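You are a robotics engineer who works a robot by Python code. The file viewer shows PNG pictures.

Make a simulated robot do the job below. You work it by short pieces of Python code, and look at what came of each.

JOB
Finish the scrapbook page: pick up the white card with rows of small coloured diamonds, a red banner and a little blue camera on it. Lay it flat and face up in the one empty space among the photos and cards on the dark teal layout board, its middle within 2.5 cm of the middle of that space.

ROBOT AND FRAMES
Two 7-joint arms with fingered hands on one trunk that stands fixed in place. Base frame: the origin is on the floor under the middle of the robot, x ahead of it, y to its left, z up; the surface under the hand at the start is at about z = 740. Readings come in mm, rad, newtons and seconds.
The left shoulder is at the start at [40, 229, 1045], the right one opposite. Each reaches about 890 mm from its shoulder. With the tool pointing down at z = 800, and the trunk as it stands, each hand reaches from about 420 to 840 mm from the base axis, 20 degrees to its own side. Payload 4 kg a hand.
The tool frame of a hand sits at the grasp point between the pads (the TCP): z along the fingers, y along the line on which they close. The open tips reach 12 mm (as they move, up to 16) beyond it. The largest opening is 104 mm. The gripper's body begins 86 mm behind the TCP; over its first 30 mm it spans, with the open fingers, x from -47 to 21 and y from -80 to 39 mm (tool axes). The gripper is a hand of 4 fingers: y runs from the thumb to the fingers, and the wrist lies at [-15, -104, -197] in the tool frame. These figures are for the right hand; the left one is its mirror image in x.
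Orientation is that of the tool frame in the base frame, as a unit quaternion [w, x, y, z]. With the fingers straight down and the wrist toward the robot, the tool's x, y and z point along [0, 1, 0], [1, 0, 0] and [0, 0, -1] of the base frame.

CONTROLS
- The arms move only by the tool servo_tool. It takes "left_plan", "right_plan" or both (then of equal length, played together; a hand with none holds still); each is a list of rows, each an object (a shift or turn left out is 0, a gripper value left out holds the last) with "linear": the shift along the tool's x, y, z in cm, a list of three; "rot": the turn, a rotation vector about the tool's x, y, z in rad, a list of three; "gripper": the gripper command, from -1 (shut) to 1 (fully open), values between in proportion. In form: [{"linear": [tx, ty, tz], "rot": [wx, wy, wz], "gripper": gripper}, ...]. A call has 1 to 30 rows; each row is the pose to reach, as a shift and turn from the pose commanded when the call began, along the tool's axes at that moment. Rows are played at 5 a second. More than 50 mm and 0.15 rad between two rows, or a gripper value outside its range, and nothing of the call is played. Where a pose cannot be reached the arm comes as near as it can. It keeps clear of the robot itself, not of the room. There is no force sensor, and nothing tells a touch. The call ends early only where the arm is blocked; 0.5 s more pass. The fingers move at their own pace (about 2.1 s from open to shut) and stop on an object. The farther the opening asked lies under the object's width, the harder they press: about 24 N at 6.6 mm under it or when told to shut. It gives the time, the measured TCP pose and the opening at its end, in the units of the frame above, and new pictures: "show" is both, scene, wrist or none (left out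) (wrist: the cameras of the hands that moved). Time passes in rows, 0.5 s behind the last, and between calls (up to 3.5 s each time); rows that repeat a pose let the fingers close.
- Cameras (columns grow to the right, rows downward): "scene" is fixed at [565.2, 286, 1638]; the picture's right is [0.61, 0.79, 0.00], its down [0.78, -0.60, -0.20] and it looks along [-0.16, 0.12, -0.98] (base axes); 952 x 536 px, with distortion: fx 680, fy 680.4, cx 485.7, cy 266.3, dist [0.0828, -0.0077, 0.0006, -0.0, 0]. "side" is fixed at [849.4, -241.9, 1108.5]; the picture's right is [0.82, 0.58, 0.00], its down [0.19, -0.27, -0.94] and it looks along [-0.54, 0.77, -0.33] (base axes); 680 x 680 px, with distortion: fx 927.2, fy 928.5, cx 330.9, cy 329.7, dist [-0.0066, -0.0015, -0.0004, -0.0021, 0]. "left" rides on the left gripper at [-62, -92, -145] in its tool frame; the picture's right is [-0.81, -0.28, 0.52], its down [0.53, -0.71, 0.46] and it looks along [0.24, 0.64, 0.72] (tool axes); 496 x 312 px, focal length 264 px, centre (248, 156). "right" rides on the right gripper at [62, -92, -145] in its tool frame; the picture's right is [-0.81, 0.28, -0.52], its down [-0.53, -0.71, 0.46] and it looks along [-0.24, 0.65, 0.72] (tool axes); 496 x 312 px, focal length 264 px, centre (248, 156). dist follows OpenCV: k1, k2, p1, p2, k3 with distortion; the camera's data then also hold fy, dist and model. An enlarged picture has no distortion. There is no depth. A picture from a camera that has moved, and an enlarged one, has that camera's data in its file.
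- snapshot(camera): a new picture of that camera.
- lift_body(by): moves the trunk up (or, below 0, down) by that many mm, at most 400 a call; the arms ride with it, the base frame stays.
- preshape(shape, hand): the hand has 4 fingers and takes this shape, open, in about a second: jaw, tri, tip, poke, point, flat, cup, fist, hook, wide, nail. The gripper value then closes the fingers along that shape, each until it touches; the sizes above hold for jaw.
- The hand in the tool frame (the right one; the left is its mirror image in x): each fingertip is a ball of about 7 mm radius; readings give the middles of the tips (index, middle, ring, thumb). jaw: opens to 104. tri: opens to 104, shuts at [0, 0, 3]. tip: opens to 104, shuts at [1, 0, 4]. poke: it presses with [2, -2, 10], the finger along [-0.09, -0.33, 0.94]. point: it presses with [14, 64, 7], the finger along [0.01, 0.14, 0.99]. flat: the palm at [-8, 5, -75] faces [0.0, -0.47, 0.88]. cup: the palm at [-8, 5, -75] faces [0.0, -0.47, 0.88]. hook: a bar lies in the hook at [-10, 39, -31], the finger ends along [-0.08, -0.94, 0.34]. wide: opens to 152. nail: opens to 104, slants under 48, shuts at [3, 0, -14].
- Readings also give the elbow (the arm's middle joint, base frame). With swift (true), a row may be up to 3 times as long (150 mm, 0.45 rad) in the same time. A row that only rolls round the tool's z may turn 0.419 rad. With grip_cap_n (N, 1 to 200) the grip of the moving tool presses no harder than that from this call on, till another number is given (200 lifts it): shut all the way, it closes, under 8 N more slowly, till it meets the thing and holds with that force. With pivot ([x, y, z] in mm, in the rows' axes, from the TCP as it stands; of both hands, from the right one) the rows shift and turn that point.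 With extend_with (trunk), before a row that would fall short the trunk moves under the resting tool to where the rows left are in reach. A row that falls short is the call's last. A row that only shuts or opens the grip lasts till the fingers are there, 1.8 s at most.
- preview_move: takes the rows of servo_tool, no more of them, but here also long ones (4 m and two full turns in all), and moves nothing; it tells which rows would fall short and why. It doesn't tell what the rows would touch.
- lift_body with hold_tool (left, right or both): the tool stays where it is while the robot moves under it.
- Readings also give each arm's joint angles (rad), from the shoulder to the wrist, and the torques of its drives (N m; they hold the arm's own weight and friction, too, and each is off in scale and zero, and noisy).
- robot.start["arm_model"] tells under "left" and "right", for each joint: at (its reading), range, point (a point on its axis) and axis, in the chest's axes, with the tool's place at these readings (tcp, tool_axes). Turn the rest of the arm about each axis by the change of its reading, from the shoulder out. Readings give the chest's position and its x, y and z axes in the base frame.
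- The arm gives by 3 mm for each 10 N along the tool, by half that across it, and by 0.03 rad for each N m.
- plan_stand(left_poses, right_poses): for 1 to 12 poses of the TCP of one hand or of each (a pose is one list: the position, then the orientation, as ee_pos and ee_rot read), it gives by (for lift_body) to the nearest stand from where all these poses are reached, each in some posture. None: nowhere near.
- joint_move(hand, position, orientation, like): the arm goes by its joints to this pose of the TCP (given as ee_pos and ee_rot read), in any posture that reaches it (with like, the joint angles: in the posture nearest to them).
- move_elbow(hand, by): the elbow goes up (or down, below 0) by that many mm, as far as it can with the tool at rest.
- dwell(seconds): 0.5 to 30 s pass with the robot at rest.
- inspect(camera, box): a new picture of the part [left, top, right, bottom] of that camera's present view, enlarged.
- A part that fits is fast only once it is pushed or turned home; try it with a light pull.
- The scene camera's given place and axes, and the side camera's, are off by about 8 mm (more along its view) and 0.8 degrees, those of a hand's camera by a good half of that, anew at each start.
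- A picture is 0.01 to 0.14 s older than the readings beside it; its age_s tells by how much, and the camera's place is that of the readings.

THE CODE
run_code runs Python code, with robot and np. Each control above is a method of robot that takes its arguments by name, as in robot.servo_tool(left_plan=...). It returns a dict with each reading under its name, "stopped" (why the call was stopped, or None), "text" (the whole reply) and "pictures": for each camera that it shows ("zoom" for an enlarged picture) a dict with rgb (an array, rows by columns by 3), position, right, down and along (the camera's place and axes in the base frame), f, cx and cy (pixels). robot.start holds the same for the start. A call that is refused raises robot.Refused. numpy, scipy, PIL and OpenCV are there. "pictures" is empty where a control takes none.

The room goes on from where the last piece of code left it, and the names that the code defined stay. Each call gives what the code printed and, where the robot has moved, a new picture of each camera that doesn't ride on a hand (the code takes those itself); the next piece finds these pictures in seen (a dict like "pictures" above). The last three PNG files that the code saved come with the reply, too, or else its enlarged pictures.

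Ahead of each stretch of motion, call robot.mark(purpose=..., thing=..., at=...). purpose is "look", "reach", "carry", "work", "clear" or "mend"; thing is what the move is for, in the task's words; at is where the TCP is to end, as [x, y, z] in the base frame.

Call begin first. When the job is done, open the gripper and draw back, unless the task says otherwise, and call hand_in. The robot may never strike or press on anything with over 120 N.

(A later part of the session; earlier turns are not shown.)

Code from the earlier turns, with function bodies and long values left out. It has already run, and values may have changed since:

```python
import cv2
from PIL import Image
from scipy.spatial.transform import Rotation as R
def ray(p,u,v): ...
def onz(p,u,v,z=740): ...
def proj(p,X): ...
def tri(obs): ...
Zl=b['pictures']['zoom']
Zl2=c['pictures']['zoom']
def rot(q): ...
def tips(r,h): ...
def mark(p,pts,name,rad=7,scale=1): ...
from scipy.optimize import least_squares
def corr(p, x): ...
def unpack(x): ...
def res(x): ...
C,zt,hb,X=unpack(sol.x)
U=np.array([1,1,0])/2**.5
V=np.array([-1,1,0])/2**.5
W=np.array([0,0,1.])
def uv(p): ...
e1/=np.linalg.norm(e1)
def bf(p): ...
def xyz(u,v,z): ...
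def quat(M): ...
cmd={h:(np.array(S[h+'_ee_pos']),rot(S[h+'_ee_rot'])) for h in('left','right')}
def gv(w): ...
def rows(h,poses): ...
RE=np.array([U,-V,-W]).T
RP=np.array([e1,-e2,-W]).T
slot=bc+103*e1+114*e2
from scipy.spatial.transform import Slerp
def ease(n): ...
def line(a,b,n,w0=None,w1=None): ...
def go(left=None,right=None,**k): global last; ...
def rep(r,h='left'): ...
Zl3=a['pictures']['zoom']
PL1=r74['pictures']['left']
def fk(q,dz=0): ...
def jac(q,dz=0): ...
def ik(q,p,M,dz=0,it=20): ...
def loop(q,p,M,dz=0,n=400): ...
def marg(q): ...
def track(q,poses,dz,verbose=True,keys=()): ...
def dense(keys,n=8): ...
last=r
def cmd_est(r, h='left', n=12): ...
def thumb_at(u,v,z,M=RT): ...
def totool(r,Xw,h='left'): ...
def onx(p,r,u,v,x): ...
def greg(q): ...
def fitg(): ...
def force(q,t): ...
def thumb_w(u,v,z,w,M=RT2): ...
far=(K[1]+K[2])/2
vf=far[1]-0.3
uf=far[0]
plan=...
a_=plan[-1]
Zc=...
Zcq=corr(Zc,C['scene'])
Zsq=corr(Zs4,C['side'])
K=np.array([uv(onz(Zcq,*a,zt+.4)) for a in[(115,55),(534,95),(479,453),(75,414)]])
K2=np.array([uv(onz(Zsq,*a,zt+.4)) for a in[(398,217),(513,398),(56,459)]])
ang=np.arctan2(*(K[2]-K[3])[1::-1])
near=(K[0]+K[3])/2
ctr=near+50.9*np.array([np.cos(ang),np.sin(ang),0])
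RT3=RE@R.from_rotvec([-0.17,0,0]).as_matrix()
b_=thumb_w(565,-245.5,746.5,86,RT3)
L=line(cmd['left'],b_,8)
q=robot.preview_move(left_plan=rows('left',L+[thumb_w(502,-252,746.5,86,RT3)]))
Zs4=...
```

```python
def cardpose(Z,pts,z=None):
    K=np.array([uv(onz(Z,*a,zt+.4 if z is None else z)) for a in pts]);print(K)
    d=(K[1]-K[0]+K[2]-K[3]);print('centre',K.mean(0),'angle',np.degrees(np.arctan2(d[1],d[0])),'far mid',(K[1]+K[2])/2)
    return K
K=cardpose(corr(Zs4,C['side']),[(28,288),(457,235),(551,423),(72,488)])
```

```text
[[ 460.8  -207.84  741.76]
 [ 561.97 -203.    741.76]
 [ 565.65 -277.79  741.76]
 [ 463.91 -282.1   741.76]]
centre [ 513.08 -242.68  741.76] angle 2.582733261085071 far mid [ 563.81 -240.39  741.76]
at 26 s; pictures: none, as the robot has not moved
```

```python
b_=thumb_w(501.5,-254.5,746.3,86,RT3)
L=line(cmd['left'],b_,9)
r=go(left=L)
print('F',force(r['left_joint angles'],r['left_joint torques']))
b=robot.inspect(camera='side',box=[125,500,345,660]);Zs4=b['pictures']['zoom']
c=robot.inspect(camera='scene',box=[280,385,440,475]);Zc=c['pictures']['zoom']
a=robot.inspect(camera='left',box=[200,130,496,312]);Zl4=a['pictures']['zoom']
```

```text
stopped None t 28.0
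tcp uv [ 502.4  -303.84  760.2 ] err [0.9  0.31 2.88] roterr deg [ 0.43 -0.02  0.16] w 85.7
tips tool [[-9.4, 50.1, 4.1], [9.0, 50.5, 4.7], [24.5, -7.0, -54.6], [-1.2, -50.6, 2.6]]
tips uv [array([ 492.86, -353.92,  764.26]), array([ 511.26, -354.46,  763.74]), array([ 526.94, -288.17,  812.95]), array([ 501.34, -254.33,  749.45])]
elbow [249.9, 426.4, 1084.8] q [-0.749, 2.484, 0.59, 1.892, 2.129, -0.25, -0.037] tq [14.56, 4.4, 6.31, -3.47, 0.21, 0.64, 0.2] chest [12.1, -1.6, 892.8]
F [1.48 0.87 2.44]
at 28 s; pictures: scene, side, 089_zoom.png, 090_zoom.png, 091_zoom.png
```

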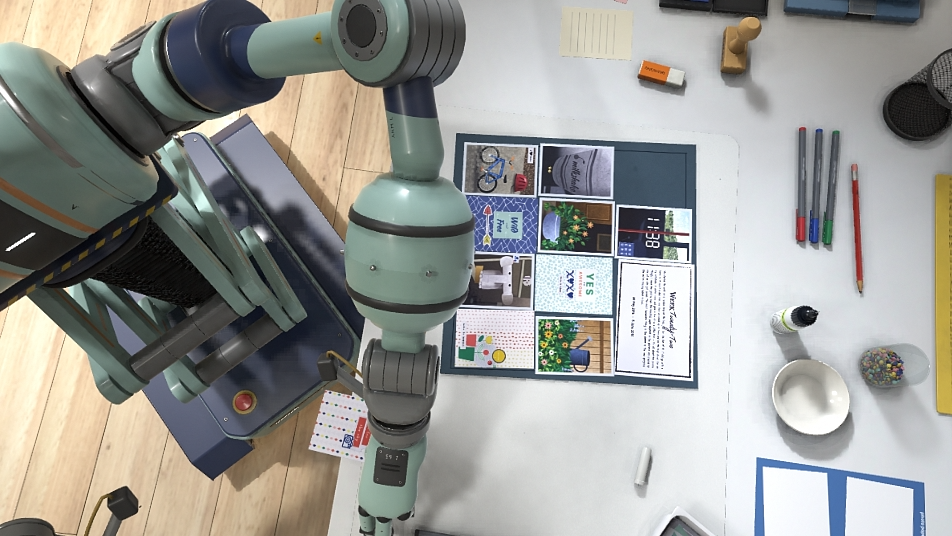

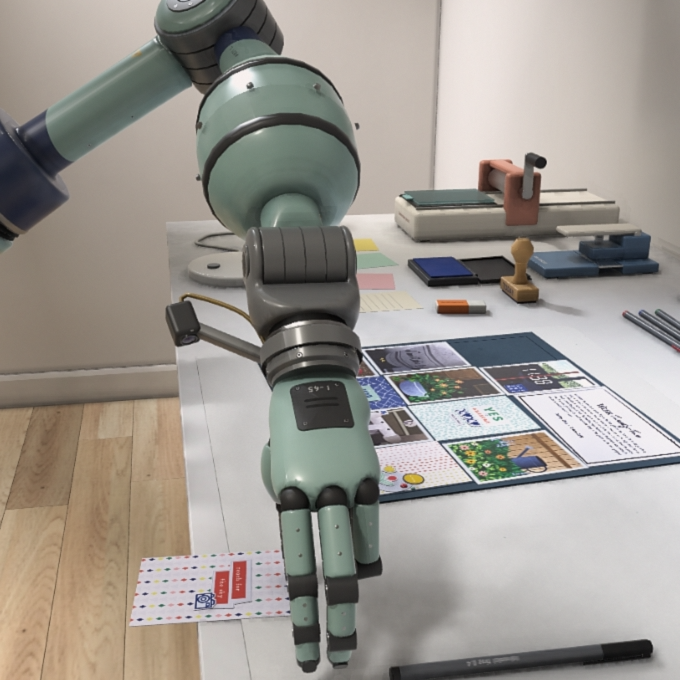

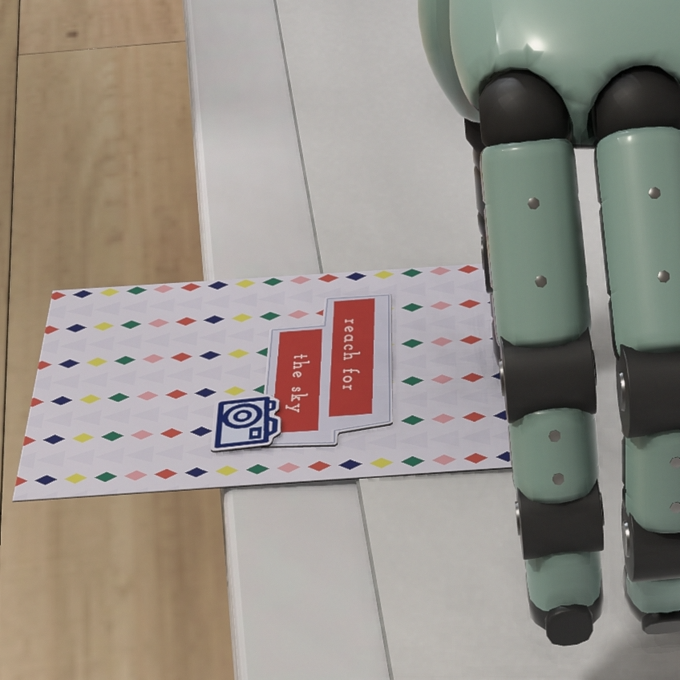

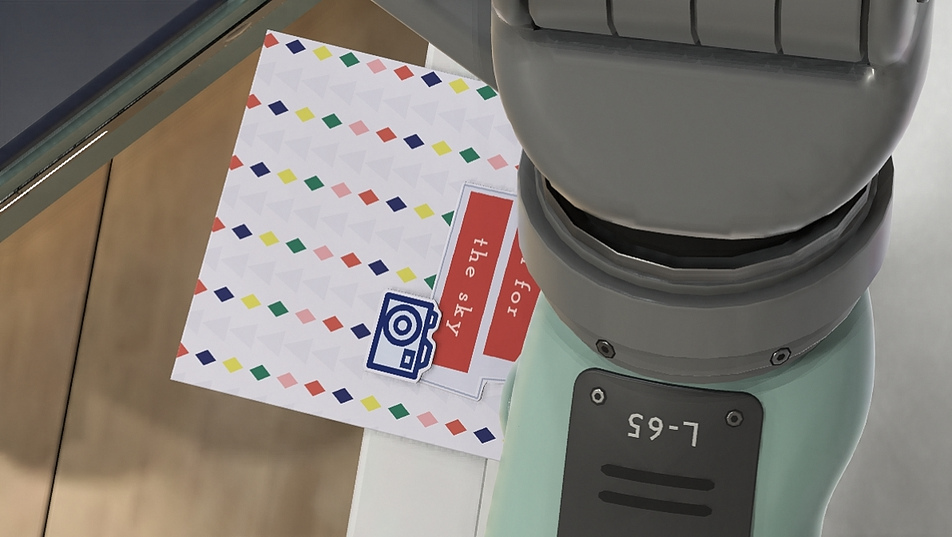

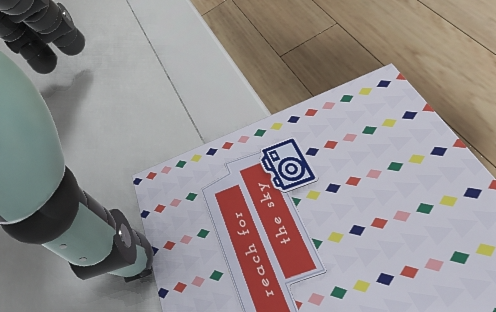

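```python
Zsq=corr(Zs4,C['side']);Zcq=corr(Zc,C['scene']);Zq=corr(Zl4,C['left'])
f=lambda Z,pts:np.array([uv(onz(Z,*a,zt+.4)) for a in pts])
Ks=f(Zsq,[(52,289),(13,501),(204,281),(222,487),(480,264),(510,468)]);print(Ks)
Kc=f(Zcq,[(267,30),(170.5,379),(426,67),(364,427),(490,82),(500,459)]);print(Kc)
print(f(Zq,[(393,64),(133,176),(270,117)]))
for K in(Ks,Kc):
    print(np.degrees(np.arctan2(*(K[4]-K[0])[1::-1])),np.degrees(np.arctan2(*(K[5]-K[1])[1::-1])),np.linalg.norm(K[2]-K[0]),np.linalg.norm(K[3]-K[1]),np.linalg.norm(K[0]-K[1]))
print(tri([(Zsq,52,289),(Zcq,267,30)]),tri([(Zsq,13,501),(Zcq,170.5,379),(Zq,393,64)]))
b=robot.inspect(camera='side',box=[120,560,233,673])
Image.fromarray(b['pictures']['zoom']['rgb']).resize((1360,1360),Image.LANCZOS).save('b.png')
```

```text
[[ 400.62 -202.91  741.76]
 [ 393.53 -277.97  741.76]
 [ 434.47 -205.59  741.76]
 [ 435.02 -280.77  741.76]
 [ 496.96 -209.52  741.76]
 [ 493.27 -284.78  741.76]]
[[ 401.05 -201.68  741.76]
 [ 393.84 -275.7   741.76]
 [ 436.15 -204.87  741.76]
 [ 435.95 -279.96  741.76]
 [ 450.25 -206.17  741.76]
 [ 465.37 -282.59  741.76]]
[[ 395.15 -273.75  741.76]
 [ 495.6  -284.79  741.76]
 [ 437.78 -278.43  741.76]]
-3.9234906568232693 -3.9037269590550117 33.95499435918815 41.587571486895826 75.39763010776716
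-5.209824838396506 -5.498859088039549 35.243972580831425 42.32382849222301 74.36888333885987
(array([425.95, 140.73, 740.93]), [np.float64(0.15010179520343225), np.float64(0.15010179520356975)]) (array([473.18,  83.58, 739.57]), [np.float64(0.43902652889825866), np.float64(0.5370799452309306), np.float64(0.8025427199731733)])
at 28 s; pictures: b.png
```

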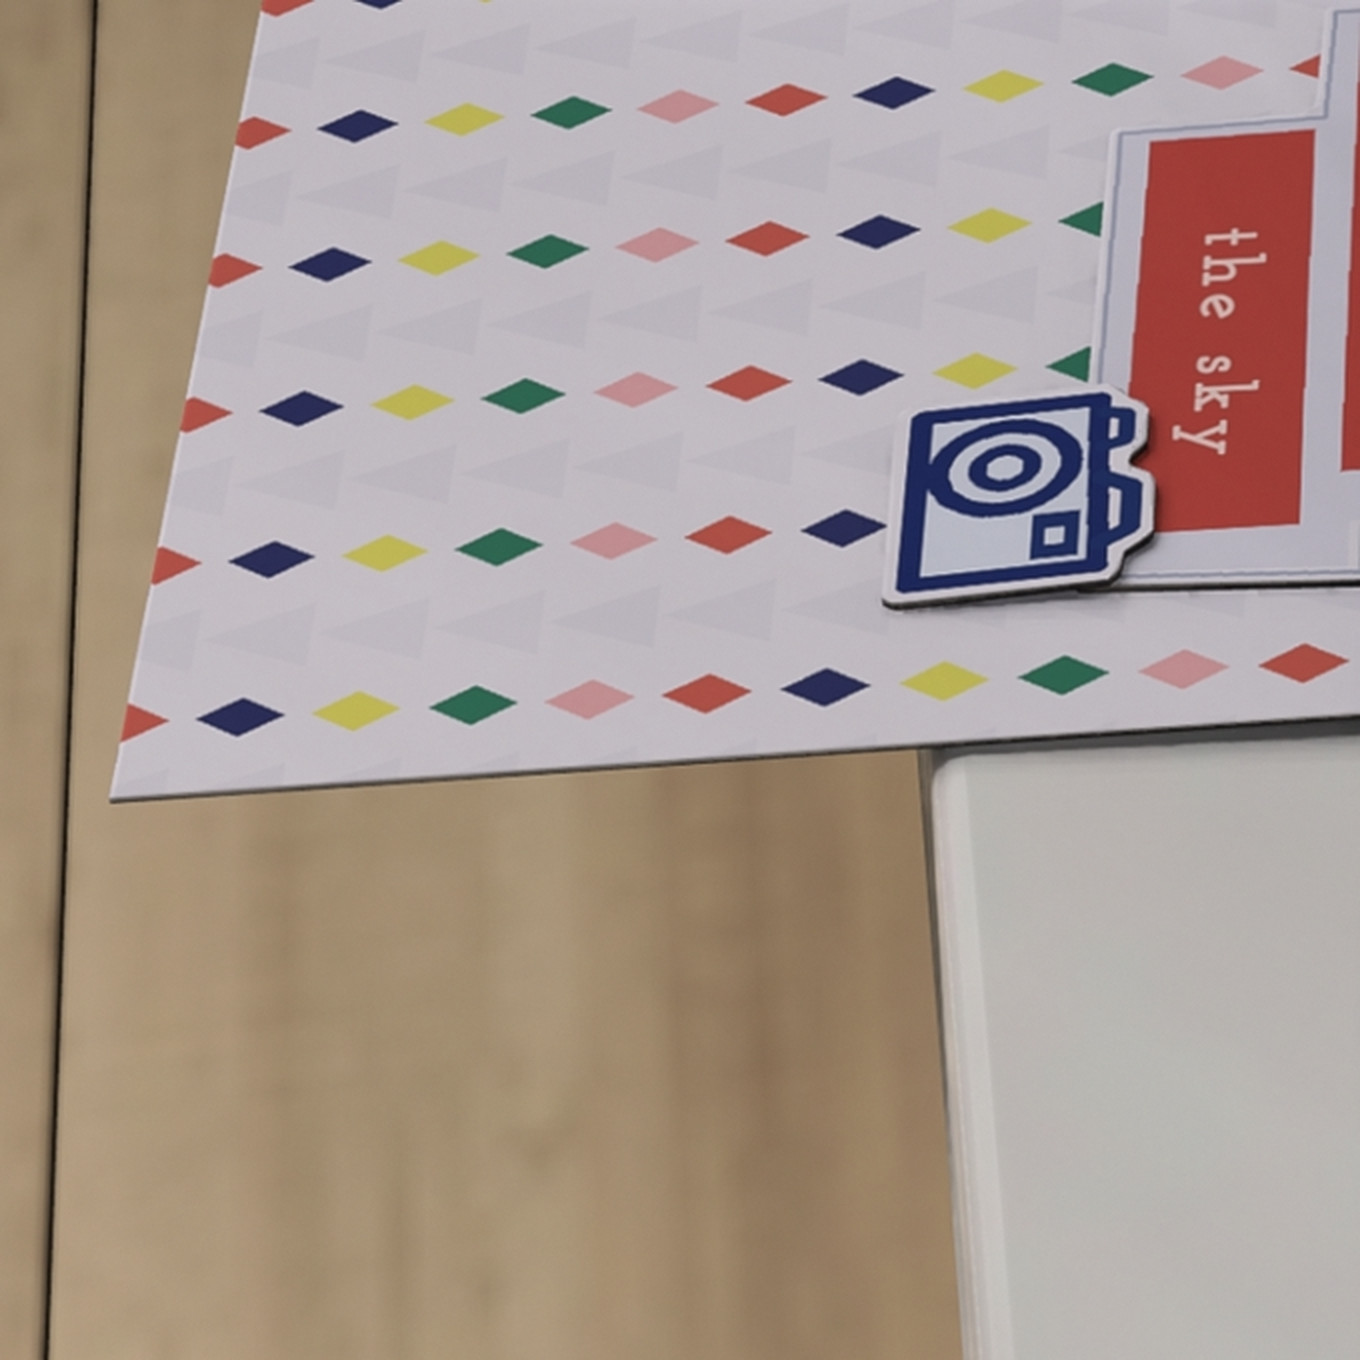

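```python
ang=np.radians(-5.6)
ca=np.cos(ang)*U+np.sin(ang)*V;cb=np.cross(W,ca)
RG=np.array([ca,-cb,-W]).T@R.from_rotvec([-0.015,0,0]).as_matrix()
nearmid=xyz(397.4,-238.7,0)
g=nearmid+20*ca-0.3*cb+742*W
print(uv(g))
sl=Slerp([0,1],R.from_matrix([RT3,RG]))
p0=cmd['left'][0]
def P_(u,v,z,s,w): return (xyz(u,v,z),sl(s).as_matrix(),w)
gu,gv_=uv(g)[:2]
plan=[P_(502,-304,763,0,86),P_(500,-301,770,.05,86),P_(488,-291,774,.2,87),P_(468,-275,774,.45,88),P_(447,-259,772,.7,89),P_(430,-247,769,.9,90),P_(gu+2,gv_-1,764,1,90),P_(gu,gv_,759,1,90)]
tail=[(g,RG,90),(g+15*W+10*ca,RG,None),(g+30*W+60*ca,RG,None),(slot-31*e1+50*W,RP,None),(slot-31*e1+12*W,RP,None)]
q=robot.preview_move(left_plan=rows('left',plan+tail));print(q['text'])
if 'every row is in reach' in q['text']:
    robot.mark(purpose='reach',thing='white card: grip its overhanging end by the long edges',at=[float(a) for a in g])
    r=go(left=plan)
    print('F',force(r['left_joint angles'],r['left_joint torques']))
    b=robot.inspect(camera='side',box=[105,500,305,660]);Zs4=b['pictures']['zoom']
    a=robot.inspect(camera='left',box=[180,110,420,290]);Zl4=a['pictures']['zoom']
    Image.fromarray(cv2.resize(Zl4['rgb'],None,fx=2,fy=2,interpolation=cv2.INTER_CUBIC)).save('a.png');Image.fromarray(Zs4['rgb']).save('b.png')
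```

```text
[ 417.28 -240.95  742.  ]
every row is in reach
left fingertips at the last pose, as now bent (base frame): [[473.0, 591.0, 752.0], [484.0, 605.0, 751.0], [452.0, 654.0, 811.0], [402.0, 662.0, 753.0]]
stopped None t 29.8
tcp uv [ 418.11 -241.76  759.3 ] err [ 0.84 -0.81  0.3 ] roterr deg [ 0.21 -0.23  0.03] w 90.3
tips tool [[-9.3, 52.4, 3.4], [9.0, 52.0, 4.2], [24.5, -7.0, -54.6], [0.8, -53.2, 3.3]]
tips uv [array([ 403.7 , -293.03,  756.53]), array([ 421.95, -294.43,  755.65]), array([ 443.46, -236.61,  813.72]), array([ 424.11, -188.93,  755.4 ])]
elbow [223.0, 448.0, 1084.9] q [-0.672, 2.388, 0.688, 2.169, 1.815, -0.466, 0.291] tq [13.55, 4.94, 6.59, -4.32, 0.07, 0.62, 0.0] chest [11.9, 0.8, 894.6]
F [-0.42 -0.06 -0.25]
at 30 s; pictures: scene, side, a.png, b.png
```

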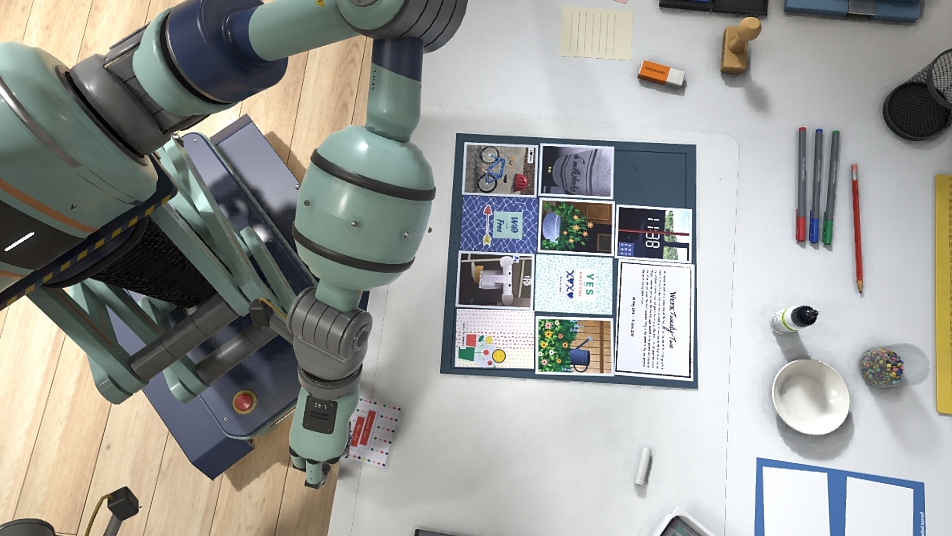

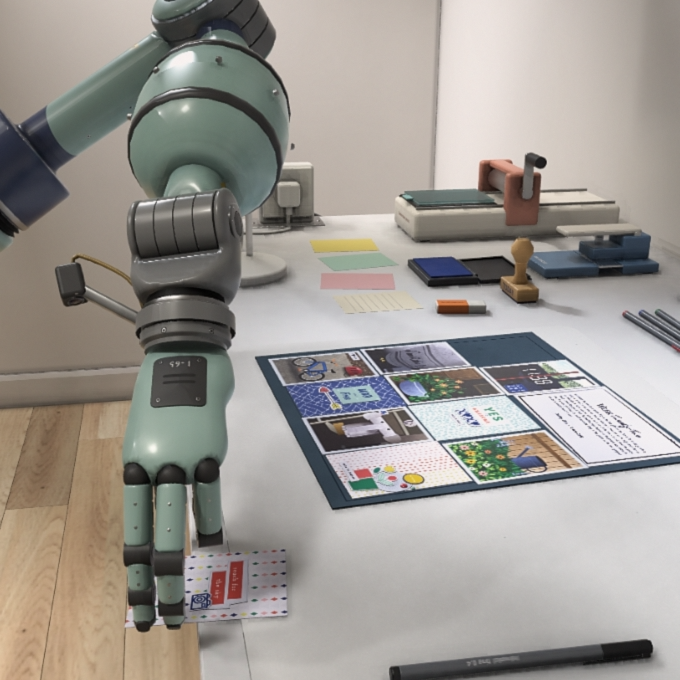

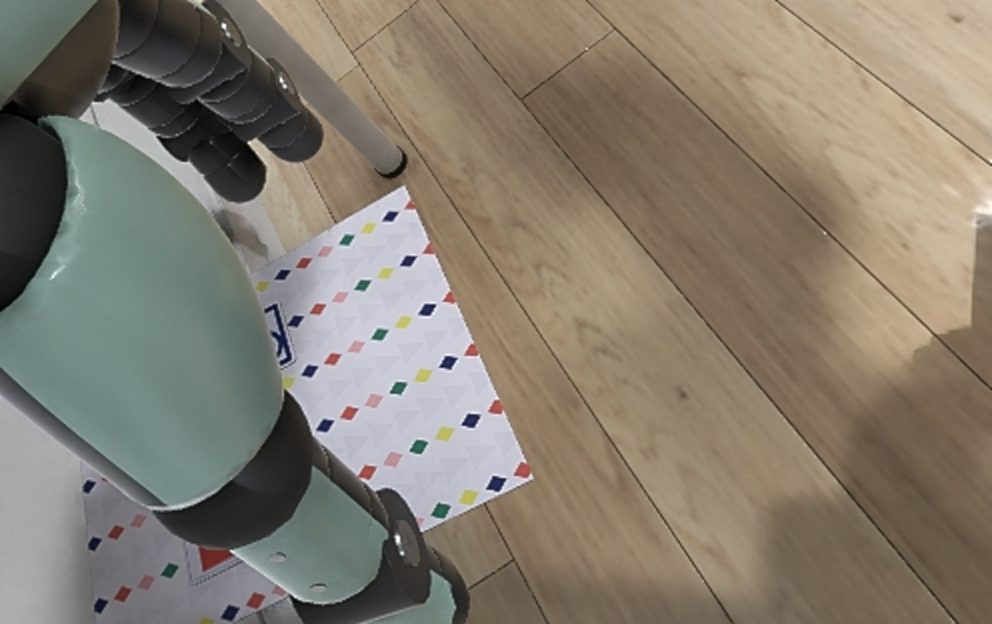

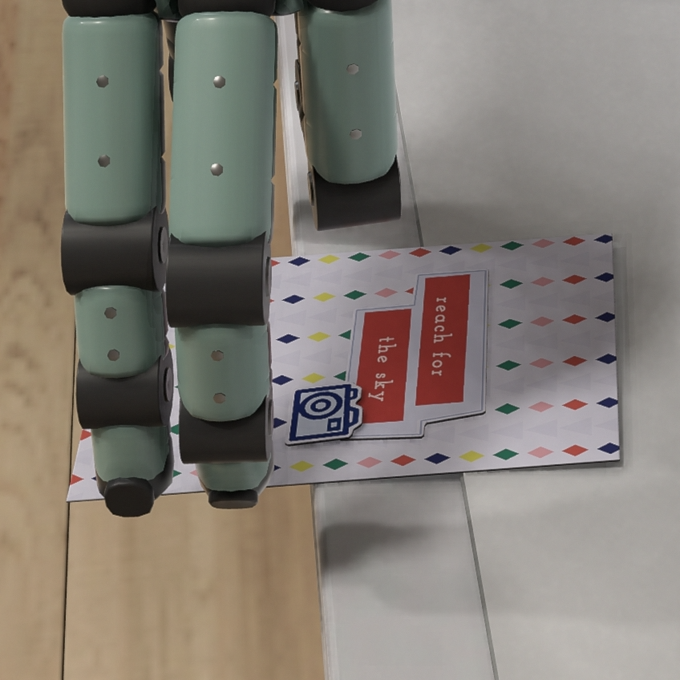

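```python
Zsq=corr(Zs4,C['side']);Zq=corr(Zl4,C['left'])
D_,e_=tri([(Zsq,66,502),(Zq,405/2,185/2)]);print('D',uv(D_),e_)
for z in(739,740,741):
    print(z,'side D',uv(onz(Zsq,66,502,z)),'hand D',uv(onz(Zq,405/2,185/2,z)),'hand A',uv(onz(Zq,533/2,479/2,z)))
for z in(741.5,742.5,743.5):
    print(z,'B',uv(onz(Zsq,612,235,z)),'C',uv(onz(Zsq,619,461,z)))
print('table edge',uv(onz(Zsq,312,490,740.3)),uv(onz(Zsq,290,250,740.3)),uv(onz(Zq,284/2,248/2,740.3)))
c=robot.inspect(camera='scene',box=[300,385,460,475]);Zc=c['pictures']['zoom']
im=mark(Zsq,tips(last,'left'),'b.png',scale=2)
im=mark(Zq,tips(last,'left'),'a.png',scale=2)
Image.fromarray(Zc['rgb']).save('c.png')
```

```text
D [ 390.72 -272.86  737.42] [np.float64(0.5005081290369517), np.float64(0.5005081290368856)]
739 side D [ 390.38 -275.08  739.  ] hand D [ 390.99 -271.57  739.  ] hand A [ 399.62 -198.19  739.  ]
740 side D [ 390.49 -276.43  740.  ] hand D [ 390.85 -270.78  740.  ] hand A [ 399.43 -197.83  740.  ]
741 side D [ 390.59 -277.78  741.  ] hand D [ 390.71 -269.98  741.  ] hand A [ 399.23 -197.47  741.  ]
741.5 B [ 500.38 -209.09  741.5 ] C [ 491.49 -284.08  741.5 ]
742.5 B [ 500.18 -210.62  742.5 ] C [ 491.32 -285.41  742.5 ]
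743.5 B [ 499.98 -212.16  743.5 ] C [ 491.14 -286.75  743.5 ]
table edge [ 434.92 -281.15  740.3 ] [ 434.1  -201.27  740.3 ] [ 424.6  -277.31  740.3 ]
at 30 s; pictures: b.png, a.png, c.png
```

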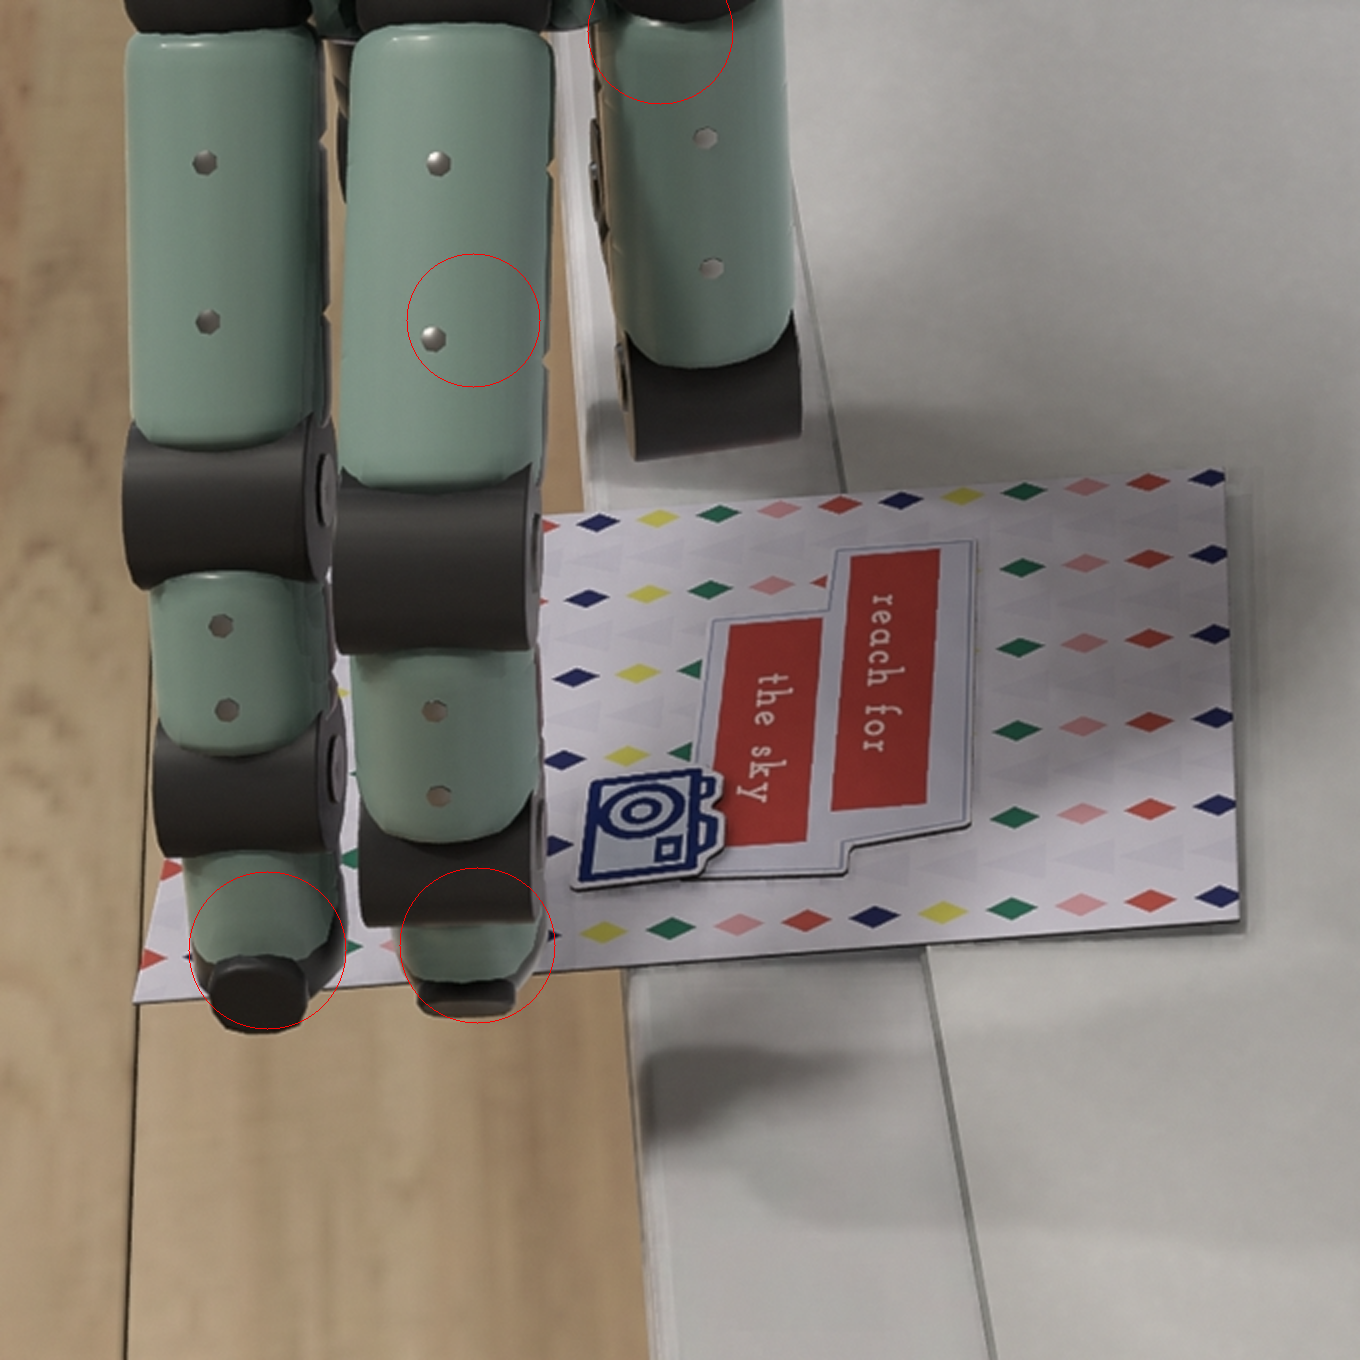

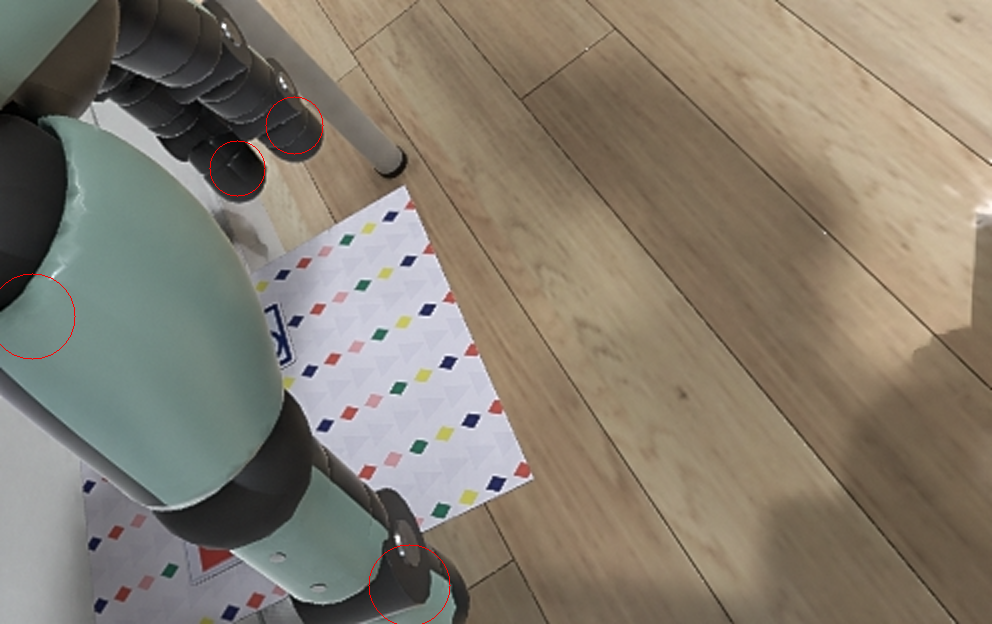

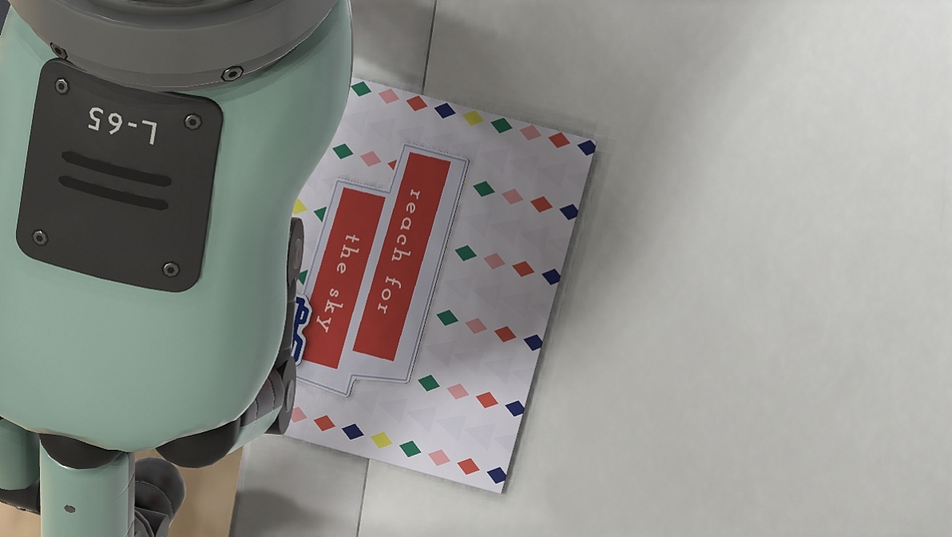

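```python
Zcq=corr(Zc,C['scene'])
print(uv(tri([(Zcq,597,139),(Zsq,612,235)])[0]),uv(tri([(Zcq,502,493),(Zsq,619,461)])[0]))
# refine the left camera on the card's first place (close views) and the fingertips
ft=tips(last,'left')
def resl(x):
    r=[]
    for Z,Y,u,v,s in[(Zl3,X['A'],1168/3,544/3,1),(Zl3,X['D'],852/3,85/3,1),(Zl3,X['C'],281/3,429/3,1),(PL1,X['bNR'],473.5,255,.7),
        (Zl,X['A'],369,152,1.5),(Zl,X['C'],202,74,1.5),(Zl2,X['bike'],367,302,1.5),(Zl2,X['bFR'],191,42,1.5),
        (Zl4,ft[0],296/2,133/2,1.5),(Zl4,ft[1],237/2,173/2,1.5)]:
        r+=list((proj(corr(Z,x),Y)-[u,v])/s)
    return np.r_[r,(x[:3]-C['left'][:3])/3,(x[3:]-C['left'][3:])/.008]
sl_=least_squares(resl,C['left'],x_scale='jac');CL=sl_.x;print(CL[:3],np.degrees(CL[3:]),sl_.fun)
Zq=corr(Zl4,CL)
LC,WC=101.8,74.5
def cardpts(x):
    M=np.array([U,V,W]).T@R.from_euler('zyx',x[3:]).as_matrix()
    return [xyz(*x[:3])+M@np.array(c) for c in[(-LC/2,WC/2,0),(LC/2,WC/2,0),(LC/2,-WC/2,0),(-LC/2,-WC/2,0)]],M
def resc(x):
    Kp,_=cardpts(x);r=[]
    for Z,i,u,v,s in[(Zsq,3,66,502,2),(Zsq,1,612,233,2),(Zsq,2,619,460,2),(Zcq,1,597,139,2.5),(Zcq,2,502,493,2.5),(Zq,3,202.5,92.5,1.5),(Zq,0,266.5,239.5,1.5)]:
        r+=list((proj(Z,Kp[i])-[u,v])/s)
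    return np.r_[r,x[5]/.01]
sc=least_squares(resc,[445,-241,741,-.1,0,0],x_scale='jac');Kp,Mc=cardpts(sc.x)
print(sc.x[:3],np.degrees(sc.x[3:]),sc.fun);print(np.array([uv(k) for k in Kp]))
```

```text
[ 500.02 -211.68  743.19] [ 491.43 -285.99  742.88]
[-2.89 -1.13 -7.85] [-0.15  0.18  0.34] [-0.99 -0.57 -0.64 -0.04 -0.17  0.04  0.84  0.95 -0.5  -0.36  0.26  0.26  0.39  0.24  0.13  0.38  0.66 -0.83  1.25  0.12 -0.37 -0.7  -0.38 -0.36  0.03  0.59]
[ 445.36 -242.82  740.95] [-6.82 -2.83  0.16] [ 0.48 -0.35  0.57  0.06  0.43 -0.15  0.32  0.48 -0.38 -0.34  1.2  -0.11  0.99 -1.08  0.29]
[[ 399.3  -199.78  738.79]
 [ 500.26 -211.89  743.75]
 [ 491.42 -285.86  743.1 ]
 [ 390.47 -273.76  738.14]]
at 30 s; pictures: none, as the robot has not moved
```

```python
C['left']=CL
ang=np.radians(-6.8);pit=np.radians(2.3)
ch=np.cos(ang)*U+np.sin(ang)*V;cb=np.cross(W,ch);ca=ch*np.cos(pit)+W*np.sin(pit);cn=np.cross(ca,cb)
RG=np.array([ca,-cb,-cn]).T@R.from_rotvec([-0.015,0,0]).as_matrix()
nearmid=xyz(394.9,-236.8,738.5)
g=nearmid+21.5*ca-0.3*cb+(3.5-1.8)*cn
gc=g-xyz(.8,-.8,.3)
print(uv(g))
r=go(left=line(cmd['left'],(gc,RG),5))
print('F',force(r['left_joint angles'],r['left_joint torques']))
print('tips in card frame',[np.array([(t-nearmid)@ca,(t-nearmid)@cb,(t-nearmid)@cn]) for t in tips(r,'left')])
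b=robot.inspect(camera='side',box=[105,520,305,680]);Zs4=b['pictures']['zoom']
a=robot.inspect(camera='left',box=[180,110,420,290]);Zl4=a['pictures']['zoom']
mark(corr(Zl4,CL),Kp,'a.png',rad=1,scale=2);mark(corr(Zs4,C['side']),Kp,'b.png',rad=1,scale=1);
```

```text
[ 416.13 -239.63  741.06]
stopped None t 31.4
tcp uv [ 416.63 -238.44  742.2 ] err [1.3  0.4  1.44] roterr deg [-0.25 -0.14 -0.25] w 90.3
tips tool [[-9.3, 52.4, 3.4], [9.0, 52.0, 4.2], [24.5, -7.0, -54.6], [0.8, -53.2, 3.3]]
tips uv [array([ 401.5 , -289.5 ,  739.47]), array([ 419.74, -291.21,  739.36]), array([ 439.83, -232.98,  797.54]), array([ 423.64, -185.77,  737.9 ])]
elbow [229.7, 456.3, 1073.9] q [-0.719, 2.367, 0.705, 2.208, 1.621, -0.468, 0.417] tq [12.69, 4.57, 6.62, -3.98, 0.04, 0.56, 0.01] chest [13.5, -0.2, 895.0]
F [-0.24  0.64  1.09]
tips in card frame [array([ 12.82, -51.55,   0.46]), array([ 31.12, -51.08,  -0.39]), array([46.5 ,  9.11, 57.22]), array([22.46, 54.08, -1.51])]
at 31 s; pictures: scene, side, a.png, b.png
```

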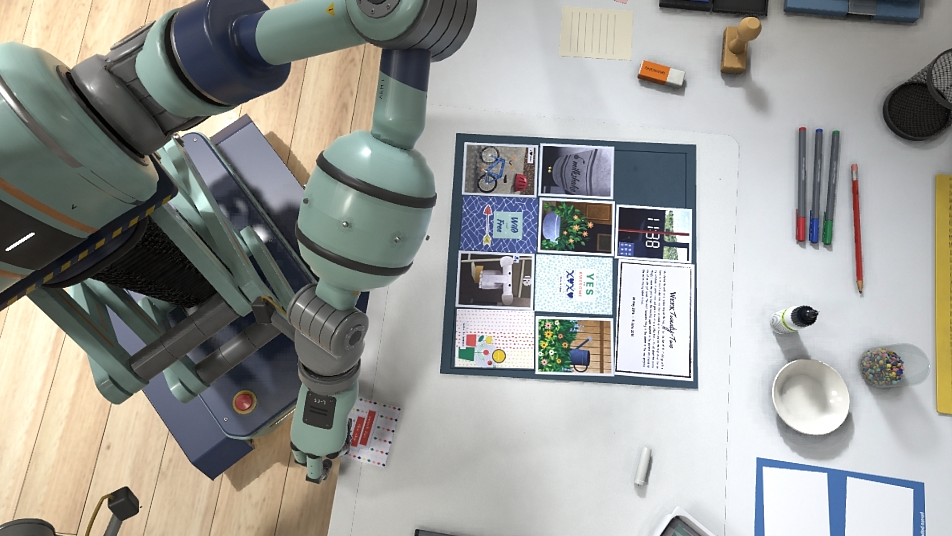

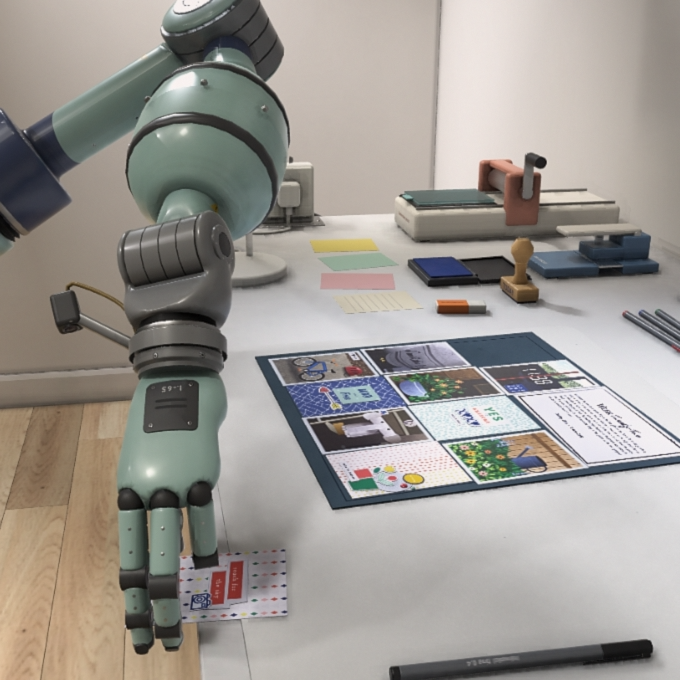

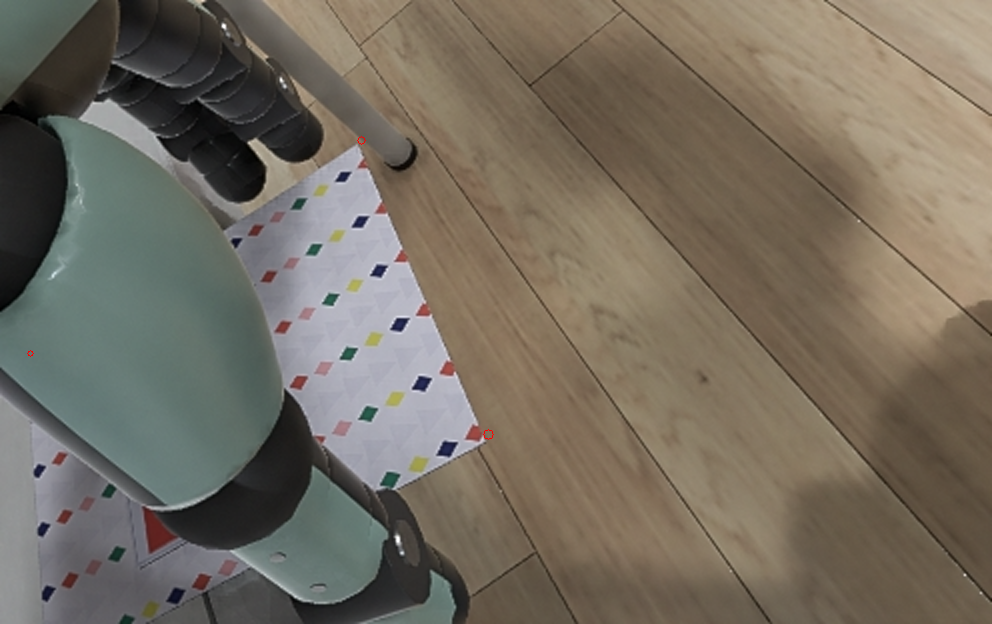

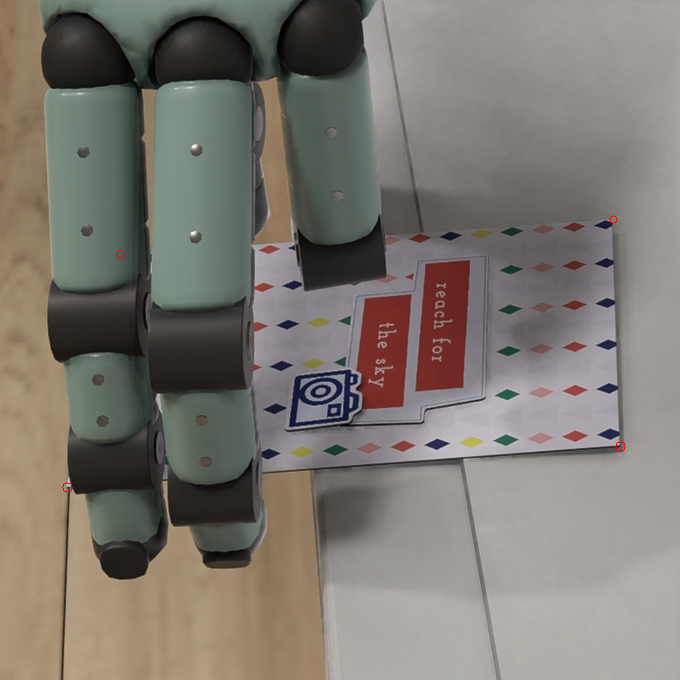

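```python
g2=cmd['left'][0]-1.6*cn-1.2*cb
RG2=RG@R.from_rotvec([0.008,0,0]).as_matrix()
r=go(left=[(g2,RG2,84),(g2,RG2,78),(g2,RG2,73),(g2,RG2,68),(g2,RG2,68)],grip_cap_n=3)
print('tips in card frame',[np.array([(t-nearmid)@ca,(t-nearmid)@cb,(t-nearmid)@cn]) for t in tips(r,'left')])
b=robot.inspect(camera='side',box=[105,520,305,680]);Zs4=b['pictures']['zoom']
a=robot.inspect(camera='left',box=[180,110,420,290]);Zl4=a['pictures']['zoom']
mark(corr(Zl4,CL),Kp,'a.png',rad=1,scale=2);mark(corr(Zs4,C['side']),Kp,'b.png',rad=1,scale=1);
```

```text
stopped None t 35.2
tcp uv [ 415.   -238.37  740.1 ] err [-0.25  1.67  0.94] roterr deg [-0.06  0.09 -0.13] w 63.5
tips tool [[-9.6, 40.5, 3.2], [9.4, 36.8, 4.3], [25.0, -5.7, -58.2], [-0.8, -40.9, 2.5]]
tips uv [array([ 400.89, -277.52,  736.83]), array([ 420.22, -276.06,  736.49]), array([ 438.12, -234.85,  799.24]), array([ 419.07, -197.68,  737.24])]
elbow [230.5, 449.6, 1079.7] q [-0.723, 2.386, 0.705, 2.204, 1.614, -0.469, 0.429] tq [13.24, 4.58, 6.77, -3.58, 0.03, 0.52, 0.08] chest [13.4, -0.2, 895.0]
tips in card frame [array([ 10.69, -39.72,  -2.1 ]), array([ 29.68, -35.99,  -3.2 ]), array([45.09,  7.05, 58.98]), array([19.3 , 41.7 , -2.04])]
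at 35 s; pictures: scene, side, a.png, b.png
```

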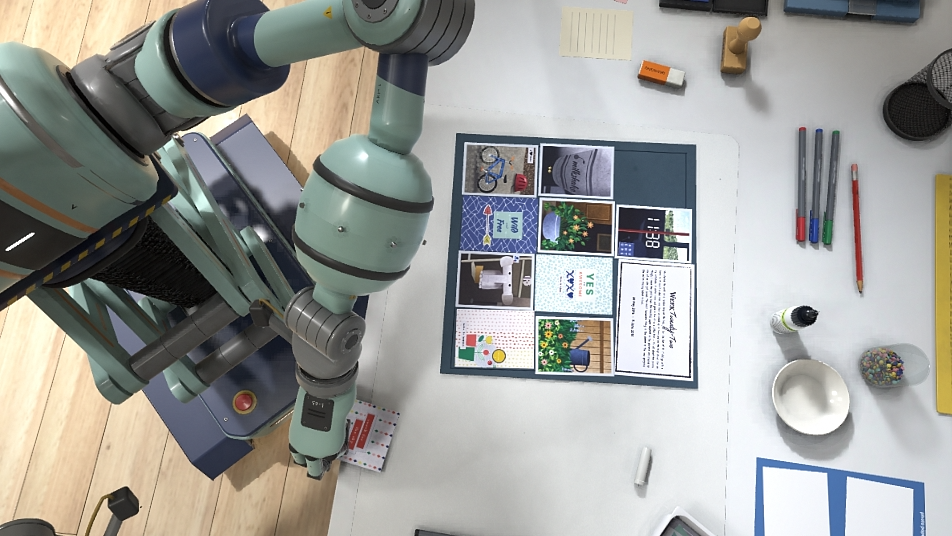

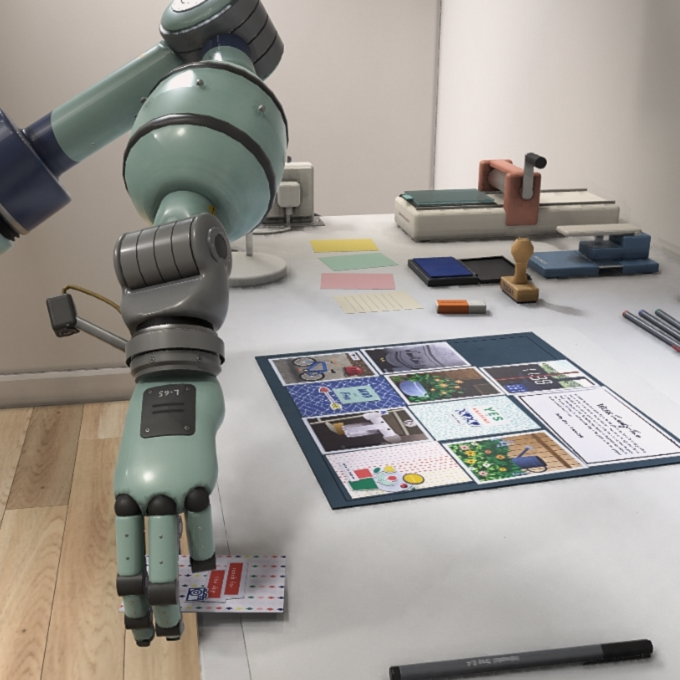

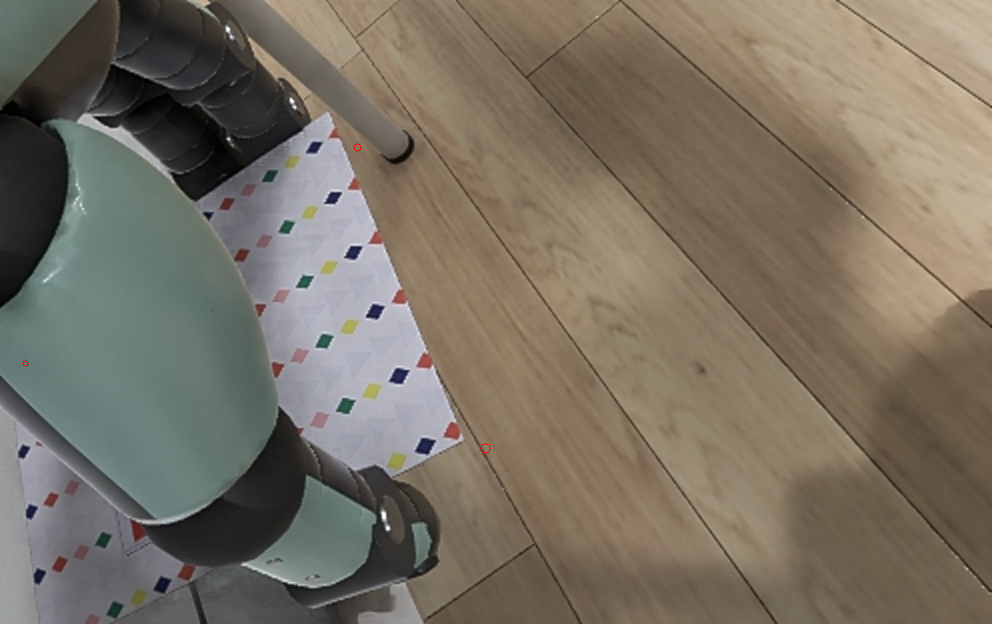

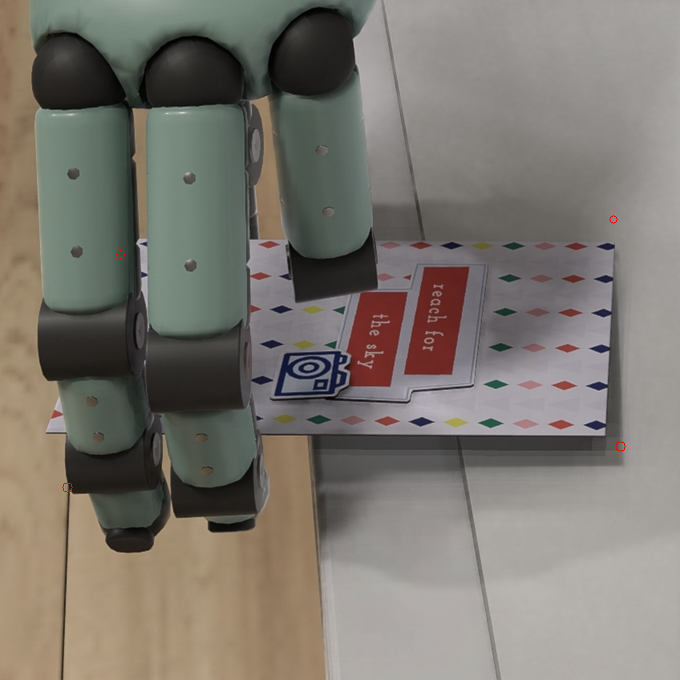

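```python
def fitcard(ob,x0):
    def rs(x):
        Kp,_=cardpts(x);r=[]
        for Z,i,u,v,s in ob: r+=list((proj(Z,Kp[i])-[u,v])/s)
        return np.array(r)
    sc=least_squares(rs,x0,x_scale='jac');Kp,Mc=cardpts(sc.x)
    print('centre',sc.x[:3],'yaw/pitch/roll',np.degrees(sc.x[3:]),'res',sc.fun);print(np.array([uv(k) for k in Kp]))
    return sc.x,Kp,Mc
Zsq=corr(Zs4,C['side']);Zq=corr(Zl4,CL)
xc,Kp,Mc=fitcard([(Zsq,3,46,433,2),(Zsq,2,605,435,2),(Zsq,1,615,242,2),(Zq,3,164.5,56,1.5),(Zq,0,231.5,220.5,1.5)],[445,-243,745,-.1,0,0])
Kt=np.array([totool(last,k) for k in Kp]);print('tool frame\n',Kt)
for a,b,x in((Kt[0],Kt[1],-.8),(Kt[3],Kt[2],-9.6),(Kt[3],Kt[2],9.4)): print(a+(b-a)*(x-a[0])/(b[0]-a[0]))
a=robot.inspect(camera='left',box=[270,230,353,293]);Image.fromarray(a['pictures']['zoom']['rgb']).resize((1240,780),Image.LANCZOS).save('a.png')
a=robot.inspect(camera='left',box=[215,120,298,183]);Image.fromarray(a['pictures']['zoom']['rgb']).resize((1240,780),Image.LANCZOS).save('b.png')
```

```text
centre [ 444.04 -246.05  746.56] yaw/pitch/roll [-9.39  1.73 -5.42] res [ 0.47 -0.65  0.35  0.25  1.19 -0.27  1.54 -0.52  1.09 -1.2 ]
[[ 399.91 -201.07  743.63]
 [ 500.31 -217.89  742.18]
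 [ 488.16 -291.02  749.49]
 [ 387.77 -274.21  750.94]]
tool frame
 [[-19.15 -35.25  -4.62]
 [ 82.36 -30.26   1.11]
 [ 79.11  43.85  -5.74]
 [-22.41  38.86 -11.47]]
[ -0.8  -34.35  -3.58]
[ -9.6   39.49 -10.75]
[ 9.4  40.42 -9.68]
at 35 s; pictures: a.png, b.png
```

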